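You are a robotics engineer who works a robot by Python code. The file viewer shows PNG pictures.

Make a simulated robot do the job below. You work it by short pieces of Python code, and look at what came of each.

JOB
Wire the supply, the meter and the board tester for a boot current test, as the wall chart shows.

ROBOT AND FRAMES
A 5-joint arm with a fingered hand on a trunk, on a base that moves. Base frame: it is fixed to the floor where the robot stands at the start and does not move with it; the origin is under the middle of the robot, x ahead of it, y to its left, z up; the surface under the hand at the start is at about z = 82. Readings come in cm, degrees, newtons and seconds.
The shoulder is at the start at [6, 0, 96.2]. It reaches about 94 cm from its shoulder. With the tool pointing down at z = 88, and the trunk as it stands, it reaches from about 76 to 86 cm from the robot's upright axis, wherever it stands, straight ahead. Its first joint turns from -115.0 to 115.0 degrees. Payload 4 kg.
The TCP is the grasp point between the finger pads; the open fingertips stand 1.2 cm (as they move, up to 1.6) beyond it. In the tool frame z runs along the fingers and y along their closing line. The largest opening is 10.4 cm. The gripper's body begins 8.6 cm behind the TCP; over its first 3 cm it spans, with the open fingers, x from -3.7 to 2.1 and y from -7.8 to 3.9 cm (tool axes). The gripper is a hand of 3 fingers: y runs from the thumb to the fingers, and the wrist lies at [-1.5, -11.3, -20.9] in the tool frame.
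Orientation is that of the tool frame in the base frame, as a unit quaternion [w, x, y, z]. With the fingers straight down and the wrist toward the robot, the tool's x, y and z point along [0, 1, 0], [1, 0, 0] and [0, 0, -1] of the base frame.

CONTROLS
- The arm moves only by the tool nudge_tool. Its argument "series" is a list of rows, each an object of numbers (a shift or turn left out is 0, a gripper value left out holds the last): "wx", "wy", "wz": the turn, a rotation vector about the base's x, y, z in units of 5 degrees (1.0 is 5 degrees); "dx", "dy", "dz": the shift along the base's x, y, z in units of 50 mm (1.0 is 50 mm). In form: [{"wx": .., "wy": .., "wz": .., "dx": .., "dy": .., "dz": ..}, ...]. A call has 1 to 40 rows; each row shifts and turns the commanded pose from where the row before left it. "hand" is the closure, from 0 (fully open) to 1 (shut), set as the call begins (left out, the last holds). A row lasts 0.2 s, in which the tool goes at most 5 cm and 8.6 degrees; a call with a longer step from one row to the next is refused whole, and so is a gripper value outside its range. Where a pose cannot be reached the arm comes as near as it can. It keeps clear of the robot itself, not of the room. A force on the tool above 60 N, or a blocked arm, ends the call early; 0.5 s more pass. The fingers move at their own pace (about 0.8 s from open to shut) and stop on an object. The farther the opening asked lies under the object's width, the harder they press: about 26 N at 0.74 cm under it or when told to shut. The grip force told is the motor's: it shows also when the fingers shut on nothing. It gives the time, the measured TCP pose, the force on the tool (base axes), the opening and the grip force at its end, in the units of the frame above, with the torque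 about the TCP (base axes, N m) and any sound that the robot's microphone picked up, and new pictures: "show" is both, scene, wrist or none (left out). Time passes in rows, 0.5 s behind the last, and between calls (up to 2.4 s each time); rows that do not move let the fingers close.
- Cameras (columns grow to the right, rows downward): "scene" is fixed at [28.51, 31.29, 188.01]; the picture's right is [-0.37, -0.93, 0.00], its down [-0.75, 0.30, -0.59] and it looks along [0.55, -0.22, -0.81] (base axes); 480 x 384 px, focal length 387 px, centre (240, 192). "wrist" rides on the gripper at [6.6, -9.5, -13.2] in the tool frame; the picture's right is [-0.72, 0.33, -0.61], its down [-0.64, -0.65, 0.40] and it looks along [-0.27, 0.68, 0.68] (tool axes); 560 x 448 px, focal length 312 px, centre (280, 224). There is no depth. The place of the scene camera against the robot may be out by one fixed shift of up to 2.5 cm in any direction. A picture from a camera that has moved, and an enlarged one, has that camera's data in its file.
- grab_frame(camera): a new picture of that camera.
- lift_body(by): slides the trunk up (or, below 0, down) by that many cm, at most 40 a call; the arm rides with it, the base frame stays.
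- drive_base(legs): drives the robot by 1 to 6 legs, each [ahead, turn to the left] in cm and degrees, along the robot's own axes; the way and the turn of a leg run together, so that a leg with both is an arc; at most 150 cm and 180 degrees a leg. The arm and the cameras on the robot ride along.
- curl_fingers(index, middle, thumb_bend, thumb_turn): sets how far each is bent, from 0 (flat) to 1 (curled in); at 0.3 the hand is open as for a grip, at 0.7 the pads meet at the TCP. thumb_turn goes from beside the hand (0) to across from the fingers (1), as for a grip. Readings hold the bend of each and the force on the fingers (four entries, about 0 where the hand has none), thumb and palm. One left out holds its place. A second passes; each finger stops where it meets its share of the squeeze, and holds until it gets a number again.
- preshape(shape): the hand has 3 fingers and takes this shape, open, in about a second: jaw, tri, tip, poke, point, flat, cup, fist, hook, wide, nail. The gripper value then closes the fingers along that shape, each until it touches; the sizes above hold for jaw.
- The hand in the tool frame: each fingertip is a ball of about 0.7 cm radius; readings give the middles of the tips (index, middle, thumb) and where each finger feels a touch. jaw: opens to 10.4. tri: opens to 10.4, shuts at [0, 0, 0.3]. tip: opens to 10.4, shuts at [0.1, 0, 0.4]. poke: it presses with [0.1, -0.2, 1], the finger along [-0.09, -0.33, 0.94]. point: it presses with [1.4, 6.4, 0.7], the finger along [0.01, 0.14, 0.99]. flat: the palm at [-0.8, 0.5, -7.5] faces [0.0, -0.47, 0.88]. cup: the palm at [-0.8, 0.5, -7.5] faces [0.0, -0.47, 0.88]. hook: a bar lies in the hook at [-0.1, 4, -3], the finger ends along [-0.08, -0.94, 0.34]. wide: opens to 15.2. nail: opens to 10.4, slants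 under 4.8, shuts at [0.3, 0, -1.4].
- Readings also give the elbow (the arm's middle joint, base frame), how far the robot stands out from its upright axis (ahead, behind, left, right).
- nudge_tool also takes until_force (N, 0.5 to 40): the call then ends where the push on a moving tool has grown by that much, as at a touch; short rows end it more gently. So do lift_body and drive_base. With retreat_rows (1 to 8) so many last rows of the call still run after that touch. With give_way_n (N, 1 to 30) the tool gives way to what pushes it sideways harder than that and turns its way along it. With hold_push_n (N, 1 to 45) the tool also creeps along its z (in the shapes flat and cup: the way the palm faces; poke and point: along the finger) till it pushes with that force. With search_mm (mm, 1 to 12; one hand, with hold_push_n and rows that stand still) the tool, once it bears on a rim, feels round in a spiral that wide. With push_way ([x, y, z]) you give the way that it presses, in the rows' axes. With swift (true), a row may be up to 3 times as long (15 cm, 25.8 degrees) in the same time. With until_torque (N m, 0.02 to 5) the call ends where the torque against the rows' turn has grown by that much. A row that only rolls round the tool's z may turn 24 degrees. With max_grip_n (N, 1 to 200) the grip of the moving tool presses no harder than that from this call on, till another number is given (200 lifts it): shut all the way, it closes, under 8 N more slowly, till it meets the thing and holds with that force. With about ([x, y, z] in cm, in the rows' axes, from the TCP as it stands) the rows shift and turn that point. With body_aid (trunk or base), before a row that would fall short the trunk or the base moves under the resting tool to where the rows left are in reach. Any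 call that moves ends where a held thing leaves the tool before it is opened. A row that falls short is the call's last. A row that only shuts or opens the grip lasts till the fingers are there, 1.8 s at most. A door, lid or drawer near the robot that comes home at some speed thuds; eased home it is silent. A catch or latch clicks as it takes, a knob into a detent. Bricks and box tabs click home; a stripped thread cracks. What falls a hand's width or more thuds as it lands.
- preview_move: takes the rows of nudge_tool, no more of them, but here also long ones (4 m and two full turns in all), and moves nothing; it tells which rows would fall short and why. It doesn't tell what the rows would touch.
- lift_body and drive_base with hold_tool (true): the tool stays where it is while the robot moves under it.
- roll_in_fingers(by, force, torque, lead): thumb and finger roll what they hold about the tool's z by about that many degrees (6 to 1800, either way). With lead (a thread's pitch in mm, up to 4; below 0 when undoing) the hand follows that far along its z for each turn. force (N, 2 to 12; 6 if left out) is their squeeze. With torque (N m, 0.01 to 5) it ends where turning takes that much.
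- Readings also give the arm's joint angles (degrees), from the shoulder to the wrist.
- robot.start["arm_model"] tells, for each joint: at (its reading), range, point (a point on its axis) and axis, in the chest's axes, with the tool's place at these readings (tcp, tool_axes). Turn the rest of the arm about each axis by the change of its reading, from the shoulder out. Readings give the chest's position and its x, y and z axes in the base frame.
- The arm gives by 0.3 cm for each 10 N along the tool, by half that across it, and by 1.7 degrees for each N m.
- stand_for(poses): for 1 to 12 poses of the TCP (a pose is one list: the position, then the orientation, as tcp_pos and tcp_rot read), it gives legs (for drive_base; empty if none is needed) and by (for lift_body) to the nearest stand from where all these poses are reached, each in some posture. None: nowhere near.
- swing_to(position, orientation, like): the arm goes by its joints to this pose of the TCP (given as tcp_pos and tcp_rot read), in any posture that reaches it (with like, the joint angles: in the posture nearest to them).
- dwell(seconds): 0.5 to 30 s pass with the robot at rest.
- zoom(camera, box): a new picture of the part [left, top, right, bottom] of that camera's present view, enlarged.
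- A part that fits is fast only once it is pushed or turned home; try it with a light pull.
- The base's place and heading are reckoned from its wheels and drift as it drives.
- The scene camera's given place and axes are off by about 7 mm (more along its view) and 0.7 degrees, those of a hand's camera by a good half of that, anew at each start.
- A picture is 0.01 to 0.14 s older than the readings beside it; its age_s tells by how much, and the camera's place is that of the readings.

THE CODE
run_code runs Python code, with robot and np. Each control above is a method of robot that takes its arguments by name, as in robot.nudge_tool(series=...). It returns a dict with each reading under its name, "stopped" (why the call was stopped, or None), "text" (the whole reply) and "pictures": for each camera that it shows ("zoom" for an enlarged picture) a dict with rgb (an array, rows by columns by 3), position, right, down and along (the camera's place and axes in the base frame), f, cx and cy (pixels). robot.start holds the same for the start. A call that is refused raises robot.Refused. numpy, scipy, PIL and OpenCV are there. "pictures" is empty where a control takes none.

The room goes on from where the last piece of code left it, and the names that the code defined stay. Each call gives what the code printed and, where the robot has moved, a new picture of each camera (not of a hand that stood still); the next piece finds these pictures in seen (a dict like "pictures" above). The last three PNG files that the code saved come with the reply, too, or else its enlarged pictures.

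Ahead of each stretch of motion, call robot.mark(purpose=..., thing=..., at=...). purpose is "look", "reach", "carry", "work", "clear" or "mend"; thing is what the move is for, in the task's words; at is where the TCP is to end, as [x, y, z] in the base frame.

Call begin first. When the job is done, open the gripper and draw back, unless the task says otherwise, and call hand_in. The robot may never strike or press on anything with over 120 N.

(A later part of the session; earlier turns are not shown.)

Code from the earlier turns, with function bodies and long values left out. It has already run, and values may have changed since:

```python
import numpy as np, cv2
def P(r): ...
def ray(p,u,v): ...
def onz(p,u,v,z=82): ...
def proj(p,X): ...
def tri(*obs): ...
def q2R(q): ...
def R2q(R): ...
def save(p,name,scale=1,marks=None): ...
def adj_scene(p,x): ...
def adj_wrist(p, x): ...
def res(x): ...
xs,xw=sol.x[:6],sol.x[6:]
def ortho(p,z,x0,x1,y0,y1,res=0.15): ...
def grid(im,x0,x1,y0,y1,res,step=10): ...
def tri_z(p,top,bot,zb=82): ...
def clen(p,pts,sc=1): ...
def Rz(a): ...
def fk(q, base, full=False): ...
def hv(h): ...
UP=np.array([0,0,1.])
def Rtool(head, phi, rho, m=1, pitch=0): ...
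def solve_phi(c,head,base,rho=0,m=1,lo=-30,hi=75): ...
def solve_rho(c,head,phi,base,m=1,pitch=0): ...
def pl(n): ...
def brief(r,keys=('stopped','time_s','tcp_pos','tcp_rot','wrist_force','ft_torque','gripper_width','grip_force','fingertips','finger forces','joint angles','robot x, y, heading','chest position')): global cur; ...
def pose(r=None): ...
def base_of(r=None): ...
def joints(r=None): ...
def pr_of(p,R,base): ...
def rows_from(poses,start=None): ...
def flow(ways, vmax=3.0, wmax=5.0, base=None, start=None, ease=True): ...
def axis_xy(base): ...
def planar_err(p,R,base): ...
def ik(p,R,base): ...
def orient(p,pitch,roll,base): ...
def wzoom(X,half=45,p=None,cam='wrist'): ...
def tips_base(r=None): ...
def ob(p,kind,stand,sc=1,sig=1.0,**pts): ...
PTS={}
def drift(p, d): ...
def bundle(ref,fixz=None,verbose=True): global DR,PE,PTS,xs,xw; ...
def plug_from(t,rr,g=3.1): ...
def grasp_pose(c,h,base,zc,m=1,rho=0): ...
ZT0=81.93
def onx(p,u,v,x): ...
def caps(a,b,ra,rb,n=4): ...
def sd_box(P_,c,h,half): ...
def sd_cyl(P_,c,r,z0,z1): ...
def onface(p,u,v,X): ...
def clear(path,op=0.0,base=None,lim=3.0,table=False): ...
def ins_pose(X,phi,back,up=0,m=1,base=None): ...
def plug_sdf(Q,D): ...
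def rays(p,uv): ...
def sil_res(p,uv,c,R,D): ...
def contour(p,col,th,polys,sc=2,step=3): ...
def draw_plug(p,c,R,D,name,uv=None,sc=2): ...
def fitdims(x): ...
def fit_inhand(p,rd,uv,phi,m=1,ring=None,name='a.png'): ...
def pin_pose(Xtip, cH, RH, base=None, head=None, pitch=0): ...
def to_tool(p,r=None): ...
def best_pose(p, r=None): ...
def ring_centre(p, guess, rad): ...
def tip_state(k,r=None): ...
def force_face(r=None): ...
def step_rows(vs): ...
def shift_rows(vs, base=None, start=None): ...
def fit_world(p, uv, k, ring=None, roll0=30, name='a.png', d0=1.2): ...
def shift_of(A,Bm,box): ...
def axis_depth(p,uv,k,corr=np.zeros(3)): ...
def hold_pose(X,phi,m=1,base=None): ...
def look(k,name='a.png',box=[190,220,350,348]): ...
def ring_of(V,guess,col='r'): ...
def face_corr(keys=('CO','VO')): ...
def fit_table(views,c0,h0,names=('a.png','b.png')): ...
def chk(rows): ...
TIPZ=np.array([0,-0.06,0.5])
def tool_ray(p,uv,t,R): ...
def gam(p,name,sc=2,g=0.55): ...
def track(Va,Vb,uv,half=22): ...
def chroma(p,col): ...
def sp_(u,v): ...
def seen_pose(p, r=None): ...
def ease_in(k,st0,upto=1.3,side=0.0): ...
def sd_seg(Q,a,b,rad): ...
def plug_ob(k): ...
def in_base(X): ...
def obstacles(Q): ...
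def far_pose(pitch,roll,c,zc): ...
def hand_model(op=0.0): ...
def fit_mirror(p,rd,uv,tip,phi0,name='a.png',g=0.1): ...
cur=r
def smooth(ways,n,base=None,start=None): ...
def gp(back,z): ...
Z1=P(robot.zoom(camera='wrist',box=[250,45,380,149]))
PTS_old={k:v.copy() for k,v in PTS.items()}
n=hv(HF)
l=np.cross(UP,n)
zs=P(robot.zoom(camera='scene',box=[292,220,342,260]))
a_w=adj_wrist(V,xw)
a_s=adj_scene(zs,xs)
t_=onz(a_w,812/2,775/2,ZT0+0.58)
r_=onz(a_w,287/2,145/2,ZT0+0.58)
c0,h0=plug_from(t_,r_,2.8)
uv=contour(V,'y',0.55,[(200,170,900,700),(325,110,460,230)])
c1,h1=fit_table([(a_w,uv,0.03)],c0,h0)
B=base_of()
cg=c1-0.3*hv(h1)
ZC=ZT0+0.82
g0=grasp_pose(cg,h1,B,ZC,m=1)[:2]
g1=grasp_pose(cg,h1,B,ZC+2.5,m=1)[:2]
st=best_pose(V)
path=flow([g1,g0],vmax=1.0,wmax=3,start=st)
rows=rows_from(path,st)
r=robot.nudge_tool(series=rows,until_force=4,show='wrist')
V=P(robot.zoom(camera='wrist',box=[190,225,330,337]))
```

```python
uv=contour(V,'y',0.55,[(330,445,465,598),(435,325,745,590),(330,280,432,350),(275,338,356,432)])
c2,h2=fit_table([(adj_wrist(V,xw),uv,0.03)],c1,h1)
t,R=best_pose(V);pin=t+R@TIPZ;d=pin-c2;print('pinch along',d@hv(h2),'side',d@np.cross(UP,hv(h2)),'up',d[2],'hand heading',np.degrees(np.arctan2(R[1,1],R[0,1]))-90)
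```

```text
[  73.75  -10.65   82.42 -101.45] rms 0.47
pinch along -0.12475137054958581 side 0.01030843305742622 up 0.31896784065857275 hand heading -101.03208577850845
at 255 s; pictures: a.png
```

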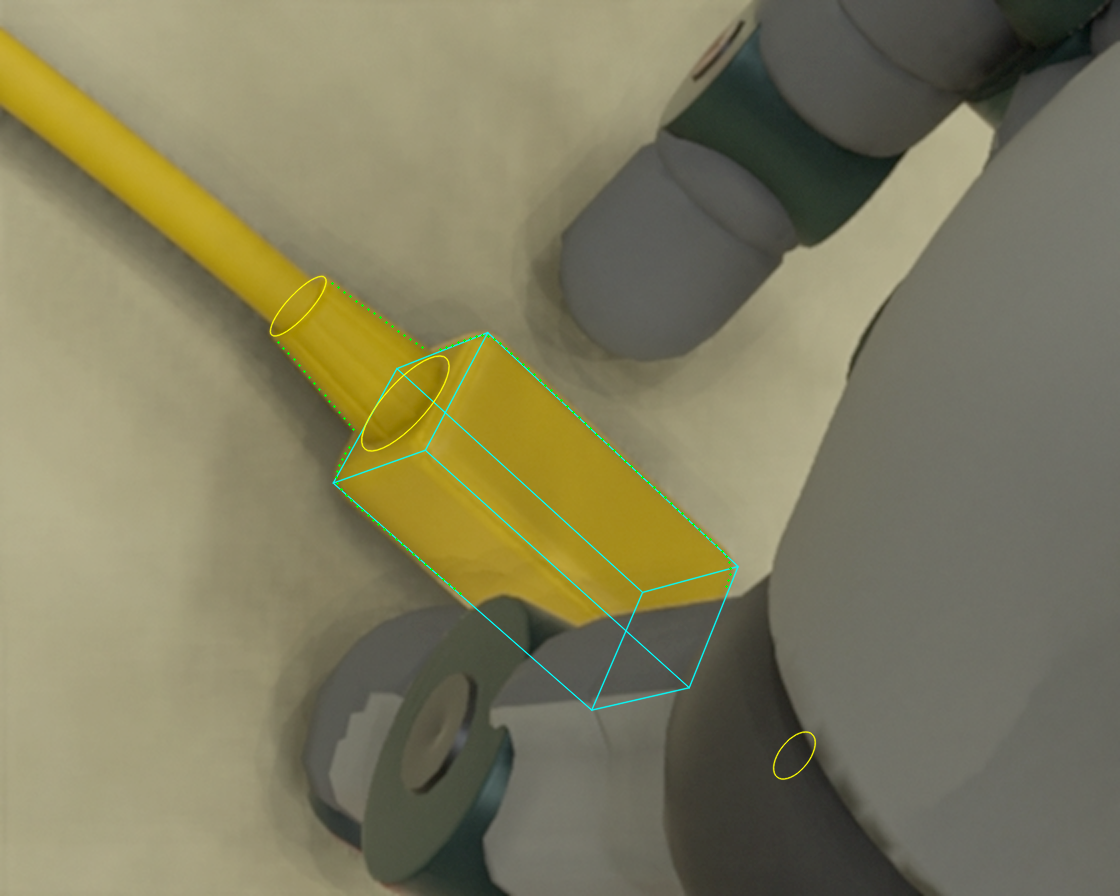

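```python
st=best_pose(V);cg=c2-0.33*hv(h2);ZC=(st[0]+st[1]@TIPZ)[2]+0.04
g0=grasp_pose(cg,h2,B,ZC,m=1)[:2]
robot.mark(purpose='reach',thing='pinch the free yellow plug',at=g0[0].round(1).tolist())
r=robot.nudge_tool(series=rows_from([g0]*5,st),hand=1,max_grip_n=3.5);brief(r,('stopped','tcp_pos','wrist_force','gripper_width','grip_force','fingertips','finger forces'))
assert 0.6<r['gripper_width']<1.3
path=[grasp_pose(cg,h2+f*(-77-h2),B,ZC,m=1)[:2] for f in (0.06,0.18,0.34,0.5,0.66,0.82,0.94,1.0)]
rows=rows_from(path,g0);chk(rows)
robot.mark(purpose='carry',thing='yellow plug: swivel it in the pinch for tester PLUS',at=path[-1][0].round(1).tolist())
r=robot.nudge_tool(series=rows,until_force=8,show='wrist');brief(r)
V=P(robot.zoom(camera='wrist',box=[210,235,330,331]));save(V,'v.png',2)
```

```text
stopped : None
tcp_pos : [73.85, -10.13, 83.35]
wrist_force : [-0.5, -0.2, 0.6]
gripper_width : 0.67
grip_force : 3.4
fingertips : [[0.13, 1.07, 0.41], [-0.83, -0.4, -4.95], [-0.02, -1.2, 0.26]]
finger forces : [3.9, 0.1, 0.0, 0.0, 4.2, 0.0]
* mean force : [-0.09, 0.05, 0.4]
* touch : [[0.11, 0.65, 0.46], None, [0.04, -0.63, 0.25]]
* joints allow a turn about the tool's z of : [0.0, 0.0]
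8 rows, max step 0.03 5.1
stopped : None
time_s : 258.5
tcp_pos : [73.79, -10.08, 83.32]
tcp_rot : [0.168, 0.609, 0.764, -0.131]
wrist_force : [0.2, -0.6, 1.2]
ft_torque : [0.05, 0.0, -0.01]
gripper_width : 0.56
grip_force : 3.9
fingertips : [[0.13, 1.07, 0.41], [-0.97, -0.36, -5.34], [-0.02, -1.2, 0.26]]
finger forces : [4.8, 0.0, 0.0, 0.0, 4.4, 0.0]
joint angles : [21.4, 56.9, 0.0, 134.0, 0.0, -54.4, -37.1]
robot x, y, heading : [28.56, 1.86, 5.4]
chest position : [28.72, 1.55, 123.03]
* touch : [[0.01, 0.57, 0.41], None, [0.02, -0.62, 0.26]]
* joints allow a turn about the tool's z of : [0.0, 0.0]
at 258 s; pictures: scene, wrist, v.png
```

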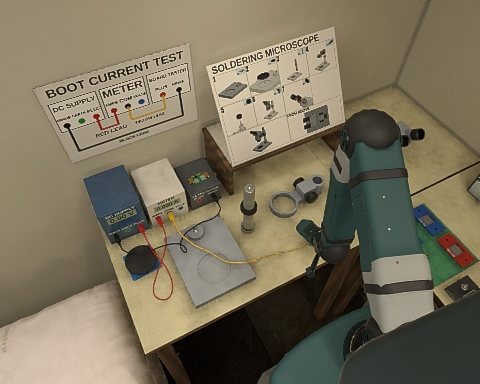

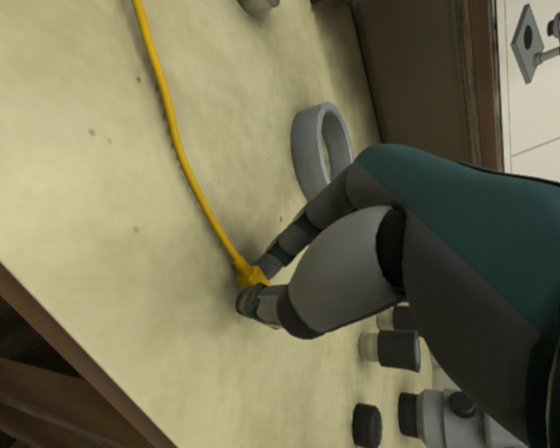

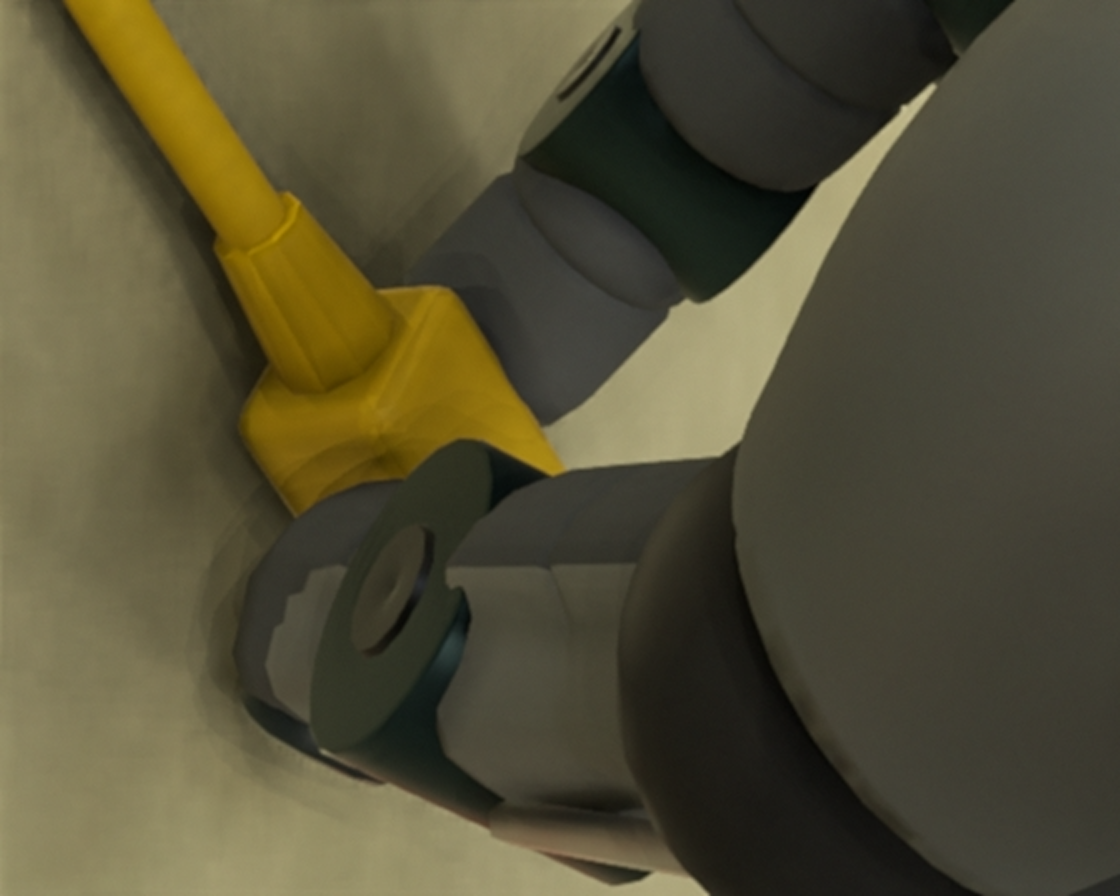

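```python
r=robot.nudge_tool(series=[dict()]*2,hand=1,max_grip_n=200);brief(r)
V=P(robot.zoom(camera='wrist',box=[210,235,330,331]));save(V,'v.png',2)
```

```text
stopped : None
time_s : 259.3
tcp_pos : [73.81, -10.09, 83.33]
tcp_rot : [0.167, 0.61, 0.764, -0.131]
wrist_force : [0.5, -0.2, 1.0]
ft_torque : [0.0, 0.0, 0.01]
gripper_width : 0.43
grip_force : 25.8
fingertips : [[0.11, 0.93, 0.36], [-0.91, -0.3, -5.71], [0.0, -1.01, 0.37]]
finger forces : [24.7, 0.0, 0.0, 0.1, 24.4, 0.0]
joint angles : [21.4, 56.8, 0.0, 134.0, 0.0, -54.4, -37.0]
robot x, y, heading : [28.56, 1.86, 5.4]
chest position : [28.72, 1.54, 123.03]
* mean force : [0.29, -0.18, 1.08]
* touch : [[0.1, 0.55, 0.4], None, [0.1, -0.66, 0.32]]
* joints allow a turn about the tool's z of : [0.0, 0.0]
at 259 s; pictures: scene, wrist, v.png
```

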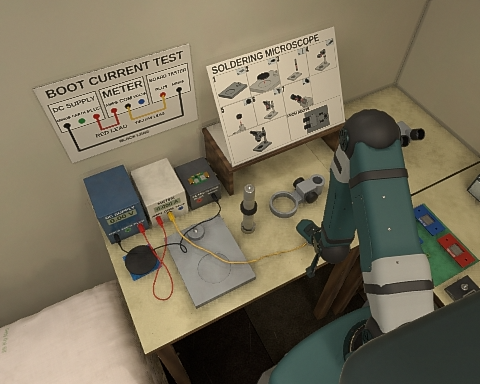

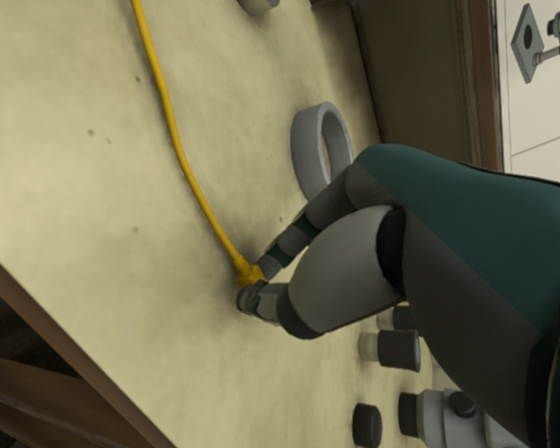

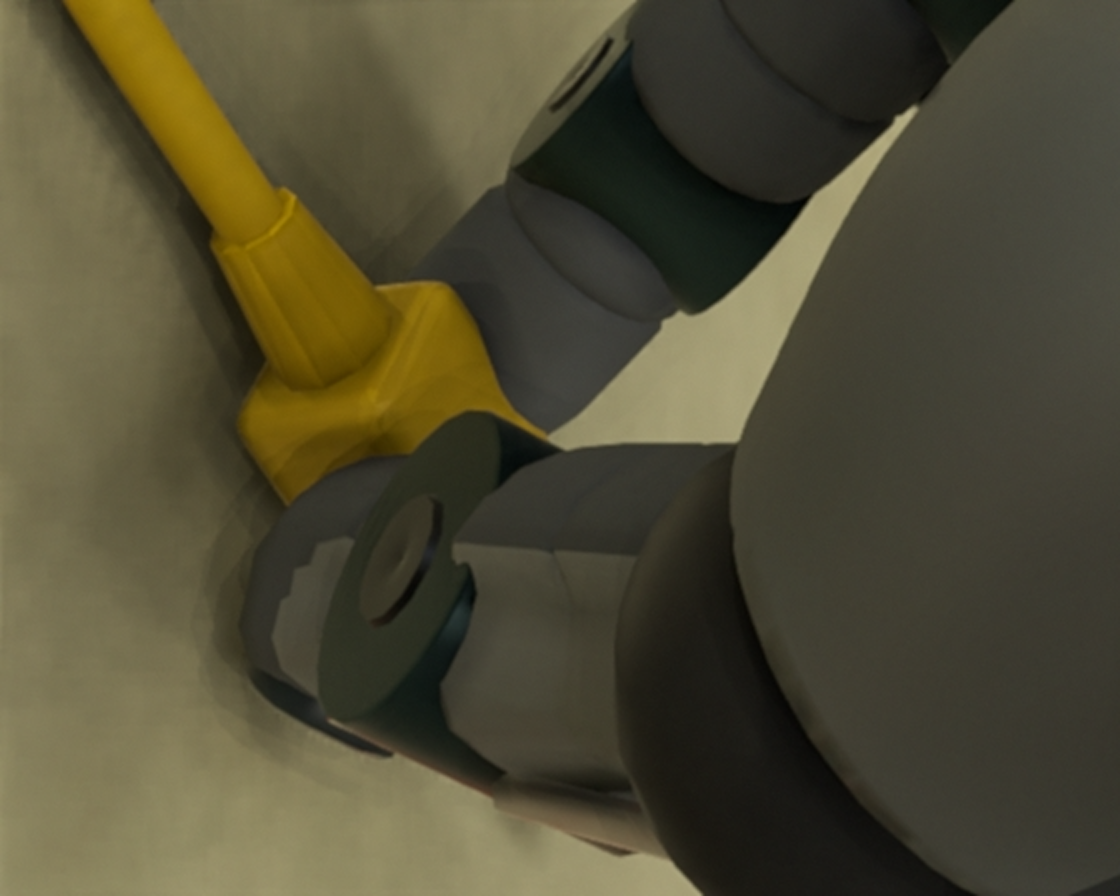

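```python
uv=contour(V,'y',0.5,[(205,245,270,358),(230,365,285,498),(296,200,372,280),(380,272,472,315)])
cH,RH=fit_inhand(V,cur,uv,24,ring=np.array([252,215])/2)
t,R=pose();print('world centre',t+R@cH,'axis',R@RH[:,0],'side',R@RH[:,1],'phi',np.degrees(np.arcsin(RH[2,0])))
k='TP'
hov=pin_pose(PTS[k]-3*n+UP*5,cH,RH);prh=pr_of(*hov,B);p0,R0=pose();pr0=pr_of(p0,R0,B);print(pr0,prh,hov[0])
path=flow([((74,-9.5,87.5),(pr0[0]+1,pr0[1])),((74.5,-3,97),(142,-36)),((75,8,102),(146,-42)),((78,15,101),(152,-60)),((85.5,17.5,96.5),(prh[0]-3,prh[1]+8)),hov],vmax=2.4,wmax=5)
rows=rows_from(path);chk(rows);print(clear(path,lim=6,table=True))
for p,R in path[::3]+path[-1:]: print(p.round(1),ik(p,R,B)[0].round(1),(R@RH[:,0]).round(2))
print(robot.preview_move(series=rows)['text'])
for d in (-1.5,0,1.0,1.6,2.0,2.7):
    pp=pin_pose(PTS[k]+d*n,cH,RH);print(d,pp[0].round(2),ik(*pp,B),clear([pp],table=True))
```

```text
centre [-0.08 -0.09  0.84] roll,pitch,yaw [-1.07 -2.64 -3.26] +- [0.03 0.05 0.08 2.58 1.66 1.57] axis [-0.93 -0.06  0.36] tip [-2.87 -0.26  1.93] rms 0.27
world centre [ 73.82 -10.52  82.59] axis [ 0.17 -0.98  0.06] side [ 0.99  0.17 -0.01] phi 21.286322797929902
(np.float64(136.4419358720629), np.float64(-37.1274197550422)) (np.float64(164.76701385160555), np.float64(-92.20689859513945)) [92.34 17.74 91.62]
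29 rows, max step 2.61 7.98
{'post': (5.7, 'palm', 10), 'meter': (5.7, 'middle', 28), 'tester': (5.4, 'thumb', 28), 'plate': (4.8, 'index', 28), 'bench': (1.4, 'thumb', 0)}
[ 73.9 -10.   84.6] [ 21.4  54.3 135.2 -52.8 -37.1] [ 0.17 -0.98  0.05]
[74.1 -9.1 88.9] [ 20.1  44.8 139.  -45.9 -37.1] [ 0.19 -0.98  0.04]
[74.3 -6.  94.1] [ 15.8  32.7 142.3 -34.8 -36.4] [ 0.26 -0.97  0.02]
[74.6 -1.1 98.4] [  8.9  22.8 143.3 -23.2 -36.3] [ 0.37 -0.93  0.  ]
[ 74.8   5.7 101.7] [ -1.2  16.3 141.8 -13.1 -40. ] [ 0.57 -0.82  0.02]
[ 76.2  12.3 101.7] [-10.6  19.1 135.1  -5.4 -50.2] [ 0.8  -0.6   0.06]
[ 79.3  15.8 100.4] [-14.8  26.1 124.5   3.6 -65.8] [ 0.95 -0.31  0.09]
[83.4 17.2 97.9] [-15.3  35.1 112.4  12.3 -79.5] [ 1.   -0.08  0.06]
[87.5 17.6 95.2] [-14.5  43.7 101.2  18.1 -87.4] [1.   0.04 0.02]
[91.3 17.7 92.4] [-13.4  51.7  90.4  22.4 -91.5] [1.   0.09 0.  ]
[92.3 17.7 91.6] [-13.1  54.   87.3  23.6 -92.2] [ 1.    0.09 -0.  ]
every row is in reach
fingertips at the last pose, as now bent (base frame): [[92.2, 18.3, 90.7], [90.8, 20.7, 96.4], [92.5, 16.8, 92.0]]
-1.5 [93.83 17.88 86.62] (array([-12.8 ,  62.13,  80.52,  22.14, -92.53]), 0.0) {'plate': (1.1, 'index', 0)}
0 [95.32 18.03 86.62] (array([-12.5 ,  64.03,  76.19,  24.58, -92.84]), 0.0) {'meter': (2.7, 'middle', 0), 'tester': (2.3, 'thumb', 0), 'plate': (2.1, 'index', 0), 'plugTM': (2.7, 'thumb', 0)}
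1.0 [96.32 18.12 86.62] (array([-12.31,  65.38,  73.16,  26.27, -93.04]), 0.0) {'meter': (1.7, 'middle', 0), 'tester': (1.3, 'thumb', 0), 'plate': (2.7, 'index', 0), 'plugTM': (2.6, 'thumb', 0)}
1.6 [96.92 18.18 86.62] (array([-12.2 ,  66.24,  71.27,  27.32, -93.15]), 0.0) {'meter': (1.1, 'middle', 0), 'tester': (0.7, 'thumb', 0), 'plugTM': (2.6, 'thumb', 0)}
2.0 [97.32 18.22 86.62] (array([-12.13,  66.82,  69.97,  28.03, -93.23]), 0.0) {'meter': (0.7, 'middle', 0), 'tester': (0.3, 'thumb', 0), 'plugTM': (2.6, 'thumb', 0)}
2.7 [98.01 18.28 86.62] (array([-12.  ,  67.88,  67.64,  29.31, -93.36]), 0.0) {'meter': (-0.0, 'middle', 0), 'tester': (-0.4, 'thumb', 0), 'plugTM': (2.6, 'thumb', 0)}
at 259 s; pictures: scene, wrist, a.png
```

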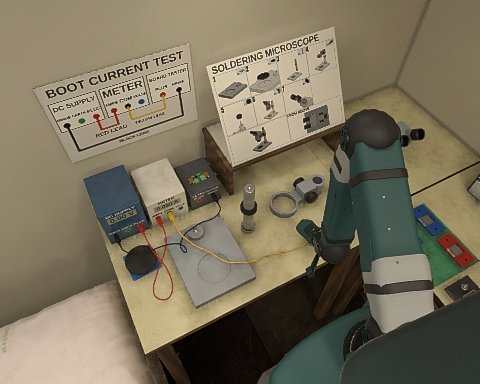

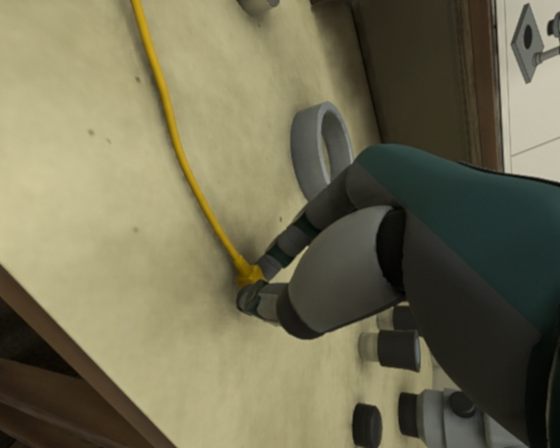

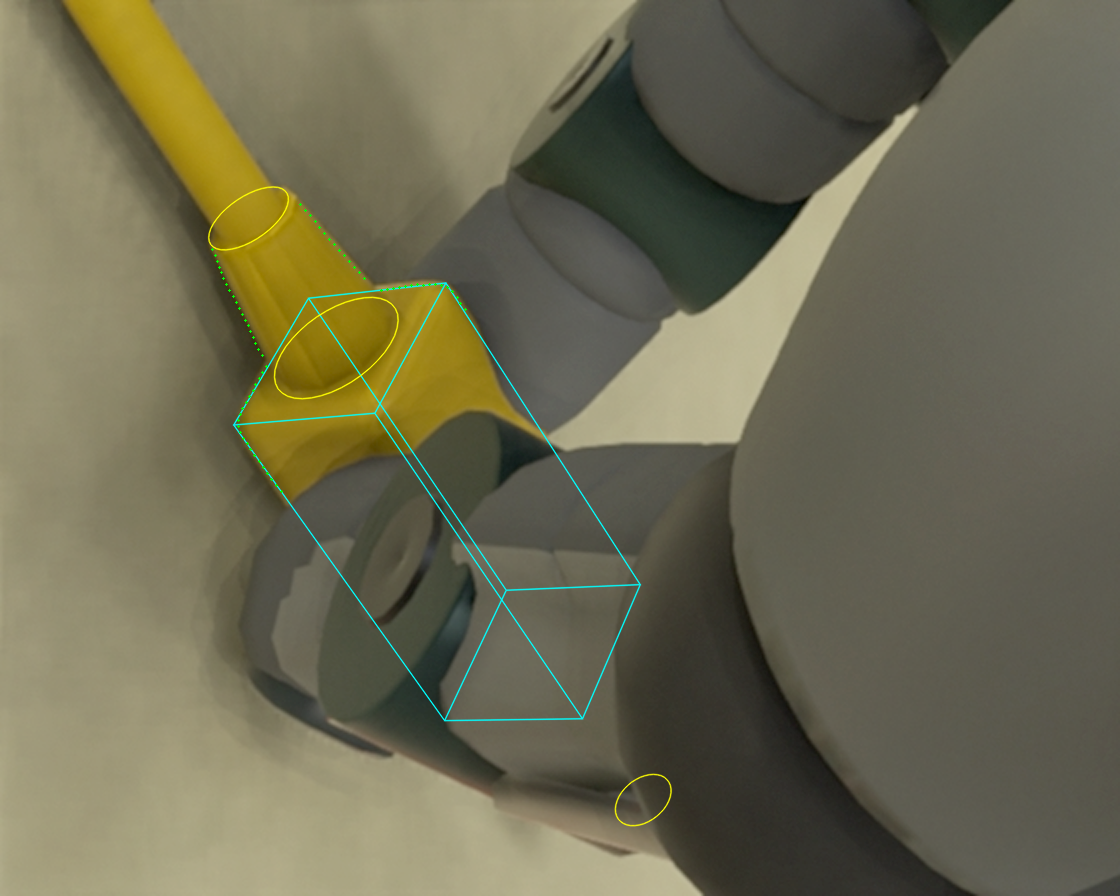

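```python
path=flow([((74,-9.5,87.5),(pr0[0]+1,pr0[1])),((74.5,-3,97),(142,-37)),((75,8,102),(146,-45)),((78,15,101),(152,-60)),((85.5,17.5,96.5),(prh[0]-3,prh[1]+9)),hov],vmax=2.3,wmax=4.5)
rows=rows_from(path);chk(rows);print(clear(path,lim=6,table=True))
robot.mark(purpose='carry',thing='yellow plug to tester PLUS',at=hov[0].round(1).tolist())
r=robot.nudge_tool(series=rows,show='both');brief(r)
save(r['pictures']['scene'],'s.png',2);save(r['pictures']['wrist'],'w.png',2)
V=P(robot.zoom(camera='wrist',box=[210,235,330,331]));save(V,'v.png',2)
```

```text
30 rows, max step 2.46 7.53
{'post': (5.7, 'middle', 12), 'meter': (5.7, 'middle', 29), 'tester': (5.4, 'thumb', 29), 'plate': (4.8, 'index', 29), 'bench': (1.3, 'index', 0)}
stopped : None
time_s : 265.9
tcp_pos : [92.38, 17.91, 91.76]
tcp_rot : [0.184, -0.127, 0.93, -0.291]
wrist_force : [0.4, -0.2, -0.1]
ft_torque : [0.01, -0.01, -0.03]
gripper_width : 0.38
grip_force : 25.8
fingertips : [[0.11, 0.93, 0.36], [-0.91, -0.1, -5.96], [0.0, -1.01, 0.37]]
finger forces : [24.7, 0.0, 0.1, 0.0, 24.5, 0.1]
joint angles : [-13.3, 53.9, 0.0, 87.2, 0.0, 23.3, -92.1]
robot x, y, heading : [28.56, 1.86, 5.4]
chest position : [28.72, 1.56, 123.03]
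* touch : [[0.17, 0.64, 0.35], None, [0.07, -0.68, 0.29]]
* joints allow a turn about the tool's z of : [10.0, 0.0]
at 266 s; pictures: scene, wrist, s.png, w.png, v.png
```

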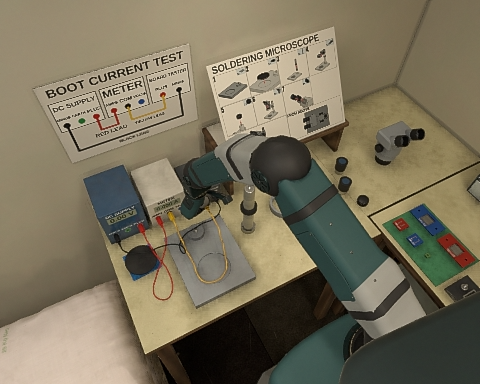

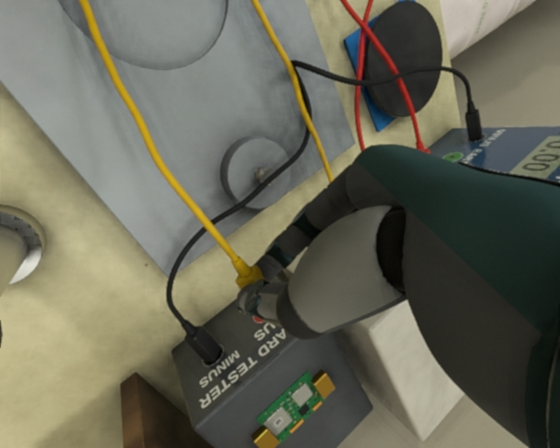

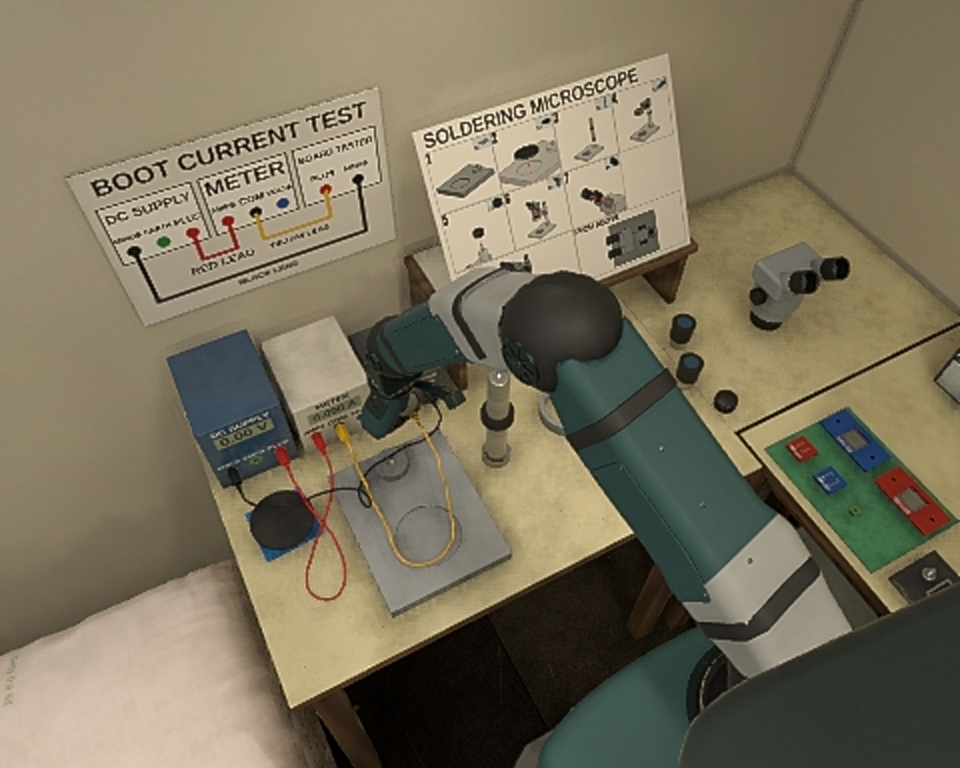

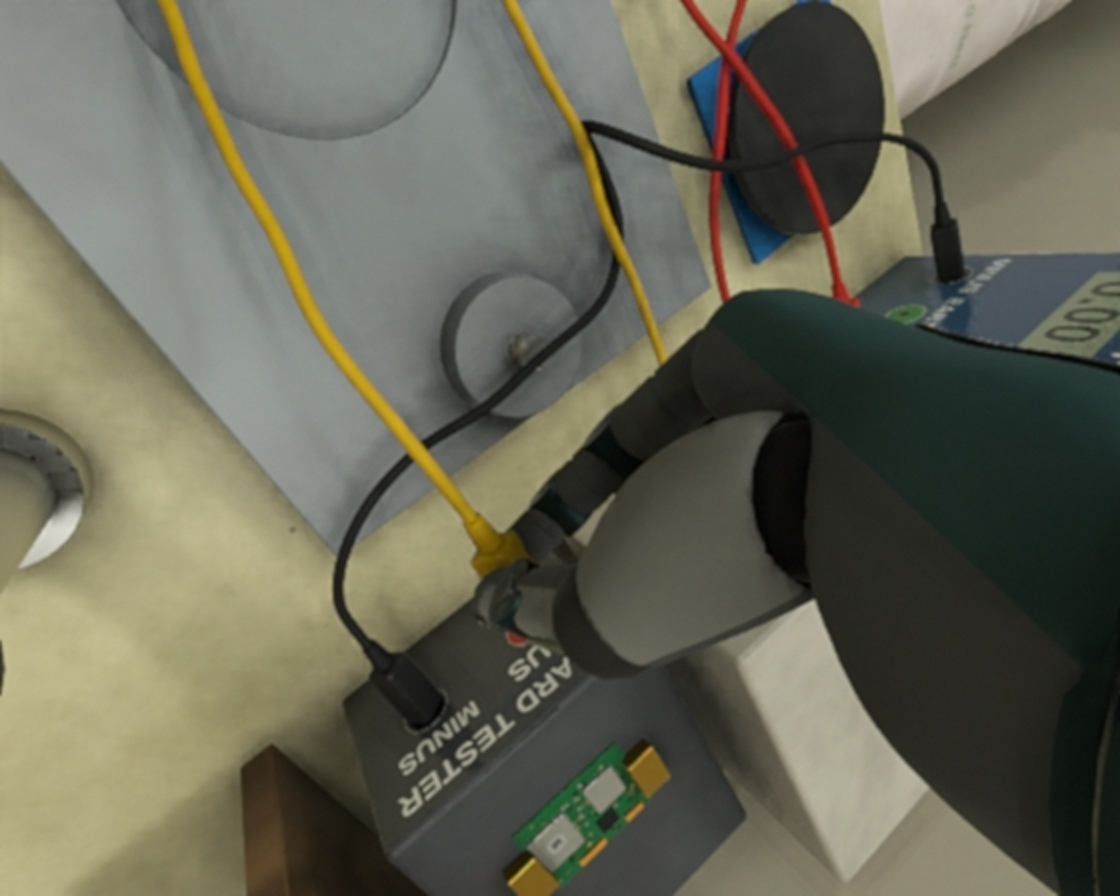

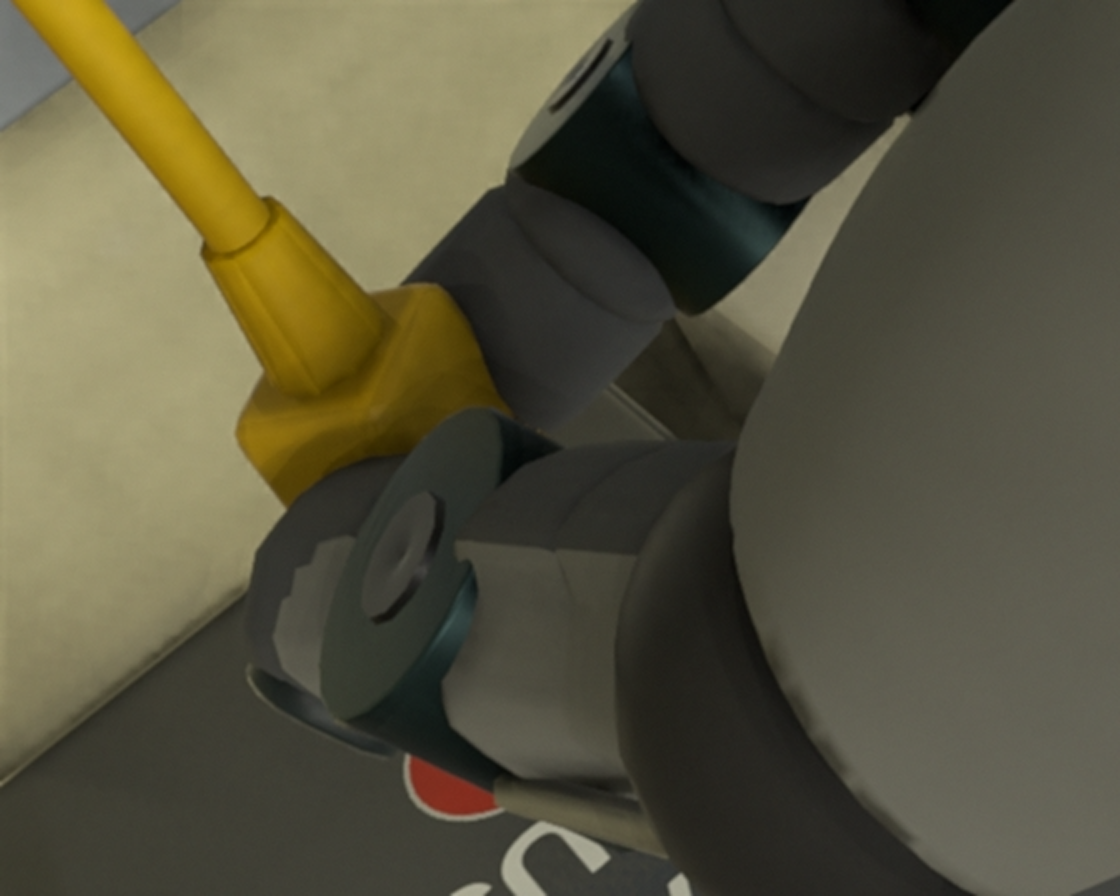

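```python
uv=contour(V,'y',0.5,[(198,258,268,370),(230,375,285,498),(280,205,368,288),(376,275,470,315)])
cH,RH=fit_inhand(V,cur,uv,20,ring=np.array([238,226])/2)
# lettering of the tester as marks: from the earlier front view (Z1) onto the face
Z4=P(robot.zoom(camera='wrist',box=[190,300,300,388]))
a1=adj_wrist(Z1,xw);a4=adj_wrist(Z4,xw)
g=np.linspace(-6,3,451);hgt=np.linspace(4,-2,301);G=PTS['TP']+g[None,::-1,None]*l+hgt[:,None,None]*UP
def rect(a,img):
    d=G-np.array(a['position']);z=d@np.array(a['along']);u=a['cx']+a['f']*(d@np.array(a['right']))/z;v=a['cy']+a['f']*(d@np.array(a['down']))/z
    return cv2.remap(img,(u-0.5).astype(np.float32),(v-0.5).astype(np.float32),cv2.INTER_LINEAR)
R1,R4=rect(a1,Z1['rgb']),rect(a4,Z4['rgb'])
from PIL import Image
out=np.vstack([R1,R4]).copy()
for y0 in (0,301): cv2.drawMarker(out,(150,200+y0),(0,255,0),cv2.MARKER_CROSS,120,1)
Image.fromarray(cv2.resize(out,None,fx=1.6,fy=1.6)).save('rect.png')
```

```text
centre [-0.18 -0.04  0.94] roll,pitch,yaw [-2.56 -2.17 -3.86] +- [0.03 0.05 0.09 2.81 1.47 1.38] axis [-0.95 -0.07  0.3 ] tip [-3.03 -0.24  1.85] rms 0.37
at 266 s; pictures: a.png, rect.png
```

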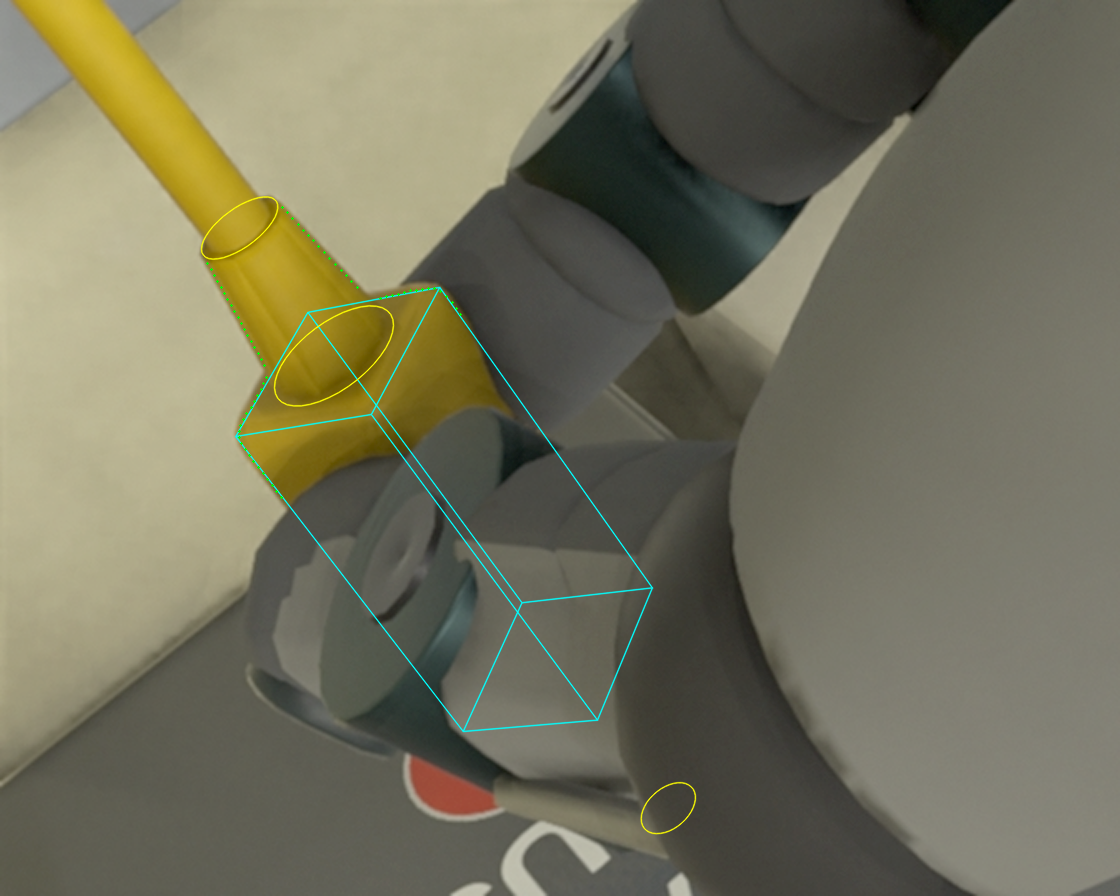

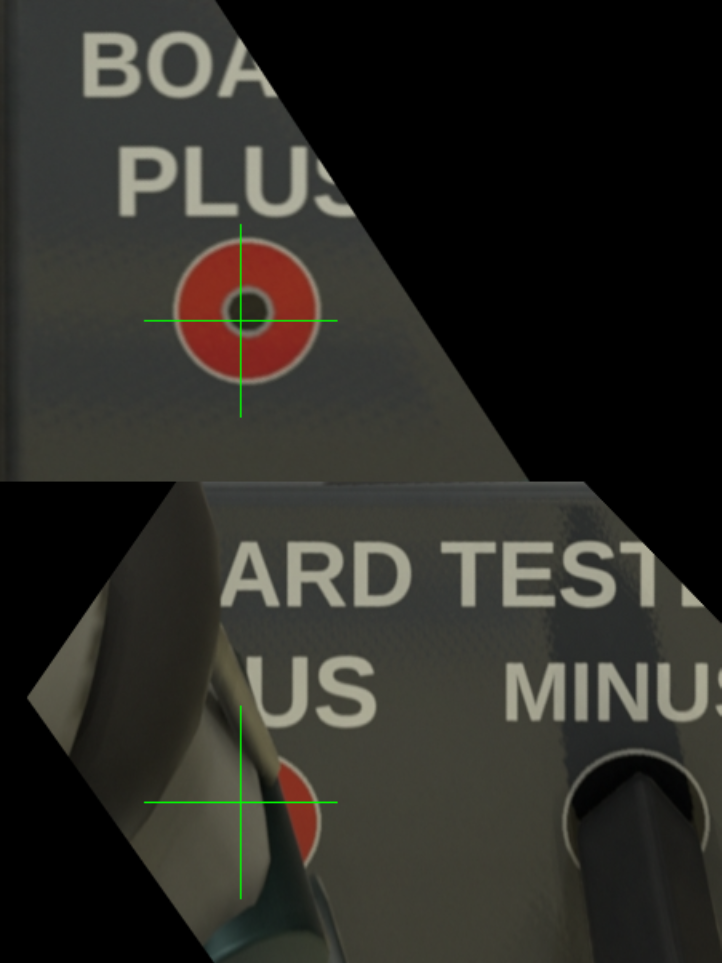

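```python
def face_px(x,y): return proj(a4,PTS['TP']-(x-240.8)/80*l-(y-802.4)/80*UP)
ob(Z4,'w',3,1,1.0,TP=tuple(face_px(249,822)),TM=tuple(face_px(636,822)))
Z5=P(robot.zoom(camera='wrist',box=[420,125,490,181]));save(Z5,'z5.png',2)
print(proj(adj_wrist(Z5,xw),PTS['EA'])*2)
zs=wzoom(PTS['TP']-4*n+2*UP,24,adj_scene(seen['scene'],xs),'scene');save(zs,'zs.png',2)
t,R=best_pose(V);a_s=adj_scene(zs,xs);print('ring',proj(a_s,t+R@(cH-2.42*RH[:,0]))*2,'rear',proj(a_s,t+R@(cH-1.38*RH[:,0]))*2,'tip',proj(a_s,t+R@(cH+2.8*RH[:,0]))*2)
```

```text
[532.46 536.52]
ring [587.84 491.22] rear [556.36 438.05] tip [432.44 228.7 ]
at 266 s; pictures: z5.png, zs.png
```

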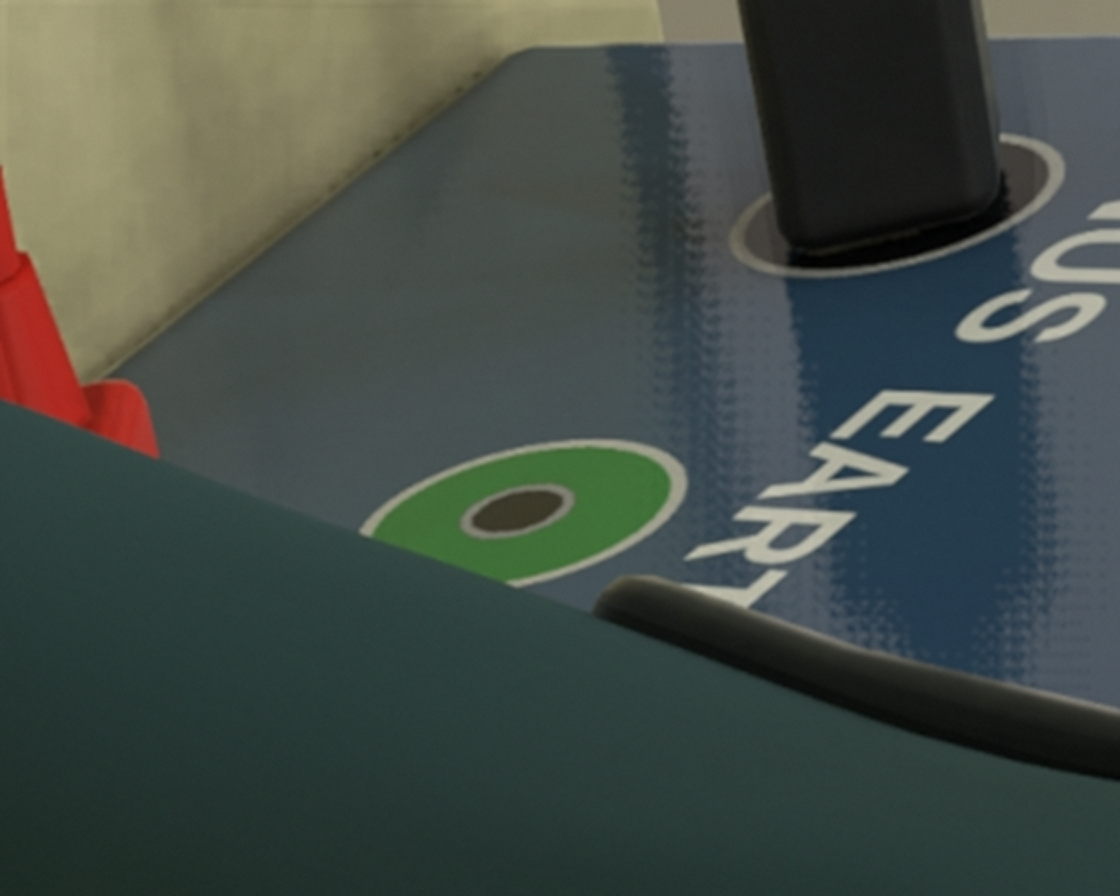

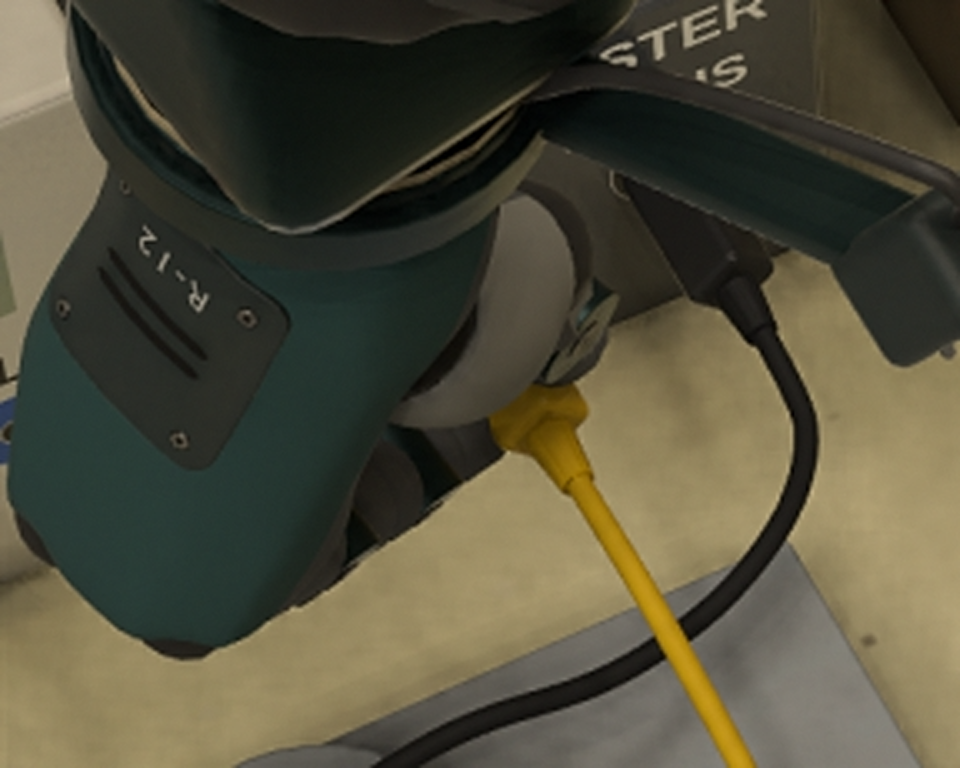

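```python
ob(Z5,'w',3,2,2.0,EA=(517.5,511),SM=(897,204))
# the COM views from just before its insertion
s_=bundle(3,fixz=ZT0+0.58,verbose=False);BX=s_.x
for kk in('EA','CO','TP','TM'): print(kk,PTS[kk],PE[kk],PTS[kk]-PTS_old[kk])
cH,RH=fit_inhand(V,cur,uv,20,ring=np.array([238,226])/2)
st0=seen_pose(V);t,R=st0;a_s=adj_scene(zs,xs);print('ring',proj(a_s,t+R@(cH-2.42*RH[:,0]))*2,'seen (578,480); TM plug ring',proj(a_s,PTS['TM']-3.82*n)*2,'seen (762,333)')
print(tip_state('TP'))
Xr,e=tri((a_s,578/2,480/2),(adj_wrist(V,xw),238/2,226/2));print('ring tri',Xr,e,'model',t+R@(cH-2.42*RH[:,0]))
```

```text
scene [ 0.04  1.27 -0.58  0.01  0.26 -0.21] wrist [ 0.59  0.09  0.11 -0.04 -0.01  0.15] +- [0.06 0.07 0.09 0.12 0.09 0.09] drift {0: array([0.82, 0.03, 0.09]), 1: array([ 0.17, -0.09,  0.08])} rms 0.39 max 2.0
EA [96.44 41.27 86.09] [0.08 0.06 0.1 ] [0.11 0.05 0.08]
CO [97.73 27.95 86.09] [0.07 0.05 0.1 ] [0.14 0.06 0.07]
TP [98.66 17.78 86.09] [0.07 0.05 0.1 ] [0.17 0.05 0.07]
TM [99.12 13.01 86.09] [0.08 0.05 0.1 ] [0.15 0.05 0.08]
centre [-0.24 -0.04  0.89] roll,pitch,yaw [-2.62 -2.1  -3.84] +- [0.03 0.05 0.09 2.8  1.48 1.38] axis [-0.95 -0.07  0.31] tip [-3.09 -0.24  1.81] rms 0.36
view correction [ 0.04  0.02  0.04 -0.08  0.02  0.  ]
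camera says [92.4  17.81 91.69] reading [92.38 17.91 91.76]
ring [577.12 485.96] seen (578,480); TM plug ring [765.15 334.53] seen (762,333)
tip depth -2.69 left 0.37 up 5.26 | yaw 1.6 pitch 3.5
ring tri [90.57 17.1  91.03] [0.07 0.07] model [90.59 17.15 90.97]
at 266 s; pictures: a.png
```

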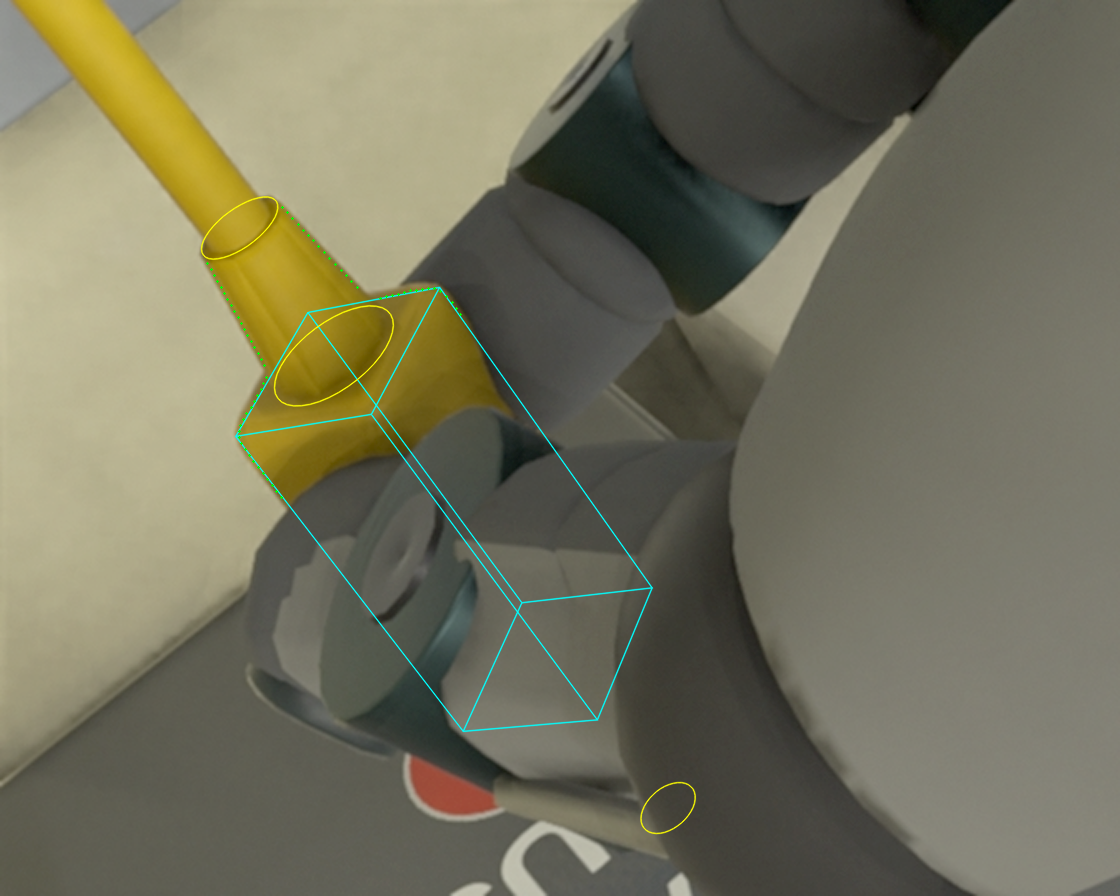

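```python
cH=cH+st0[1].T@np.array([-0.01,-0.03,0.04])
k='TP';rows,end=ease_in(k,st0,upto=1.3)
robot.mark(purpose='carry',thing='yellow plug into tester PLUS',at=end.round(1).tolist())
r=robot.nudge_tool(series=rows,until_force=5,show='both');brief(r);print(tip_state(k),force_face())
V=P(robot.zoom(camera='wrist',box=[210,235,330,331]));save(V,'v.png',2)
zs=wzoom(PTS['TP']-2*n,24,adj_scene(seen['scene'],xs),'scene');save(zs,'zs.png',2)
```

```text
27 rows, max step 0.59 0.78
{'meter': (0.7, 'middle', 27), 'tester': (0.5, 'thumb', 27), 'plate': (1.7, 'index', 10), 'plugTM': (2.6, 'thumb', 20)} (array([-11.95,  69.38,  63.74,  34.86, -91.73]), 0.001)
stopped : stopped in row 19: the force on the tool changed by as much as was asked; the commanded pose now lies on the row's line, as far along as the tool got
time_s : 270.4
tcp_pos : [95.03, 17.96, 86.76]
tcp_rot : [0.152, -0.125, 0.935, -0.297]
wrist_force : [-3.6, 0.2, -0.5]
ft_torque : [0.02, -0.01, 0.0]
gripper_width : 0.4
grip_force : 26.1
fingertips : [[0.11, 0.93, 0.36], [-0.91, -0.1, -5.96], [0.0, -1.01, 0.37]]
finger forces : [25.4, 0.0, 0.1, 0.0, 24.9, 0.1]
joint angles : [-12.5, 65.5, 0.0, 72.5, 0.0, 29.9, -91.2]
robot x, y, heading : [28.56, 1.86, 5.4]
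chest position : [28.69, 1.57, 123.03]
* touch : [[0.02, 0.61, 0.45], None, [0.09, -0.52, 0.33]]
* joints allow a turn about the tool's z of : [10.0, -10.0]
* stopped in row 19 : the force on the tool changed by as much as was asked; the commanded pose now lies on the row's line, as far along as the tool got
tip depth -0.10 left 0.04 up 0.09 | yaw 0.1 pitch 0.1 [-3.56  0.54 -0.5 ]
at 270 s; pictures: scene, wrist, v.png, zs.png
```

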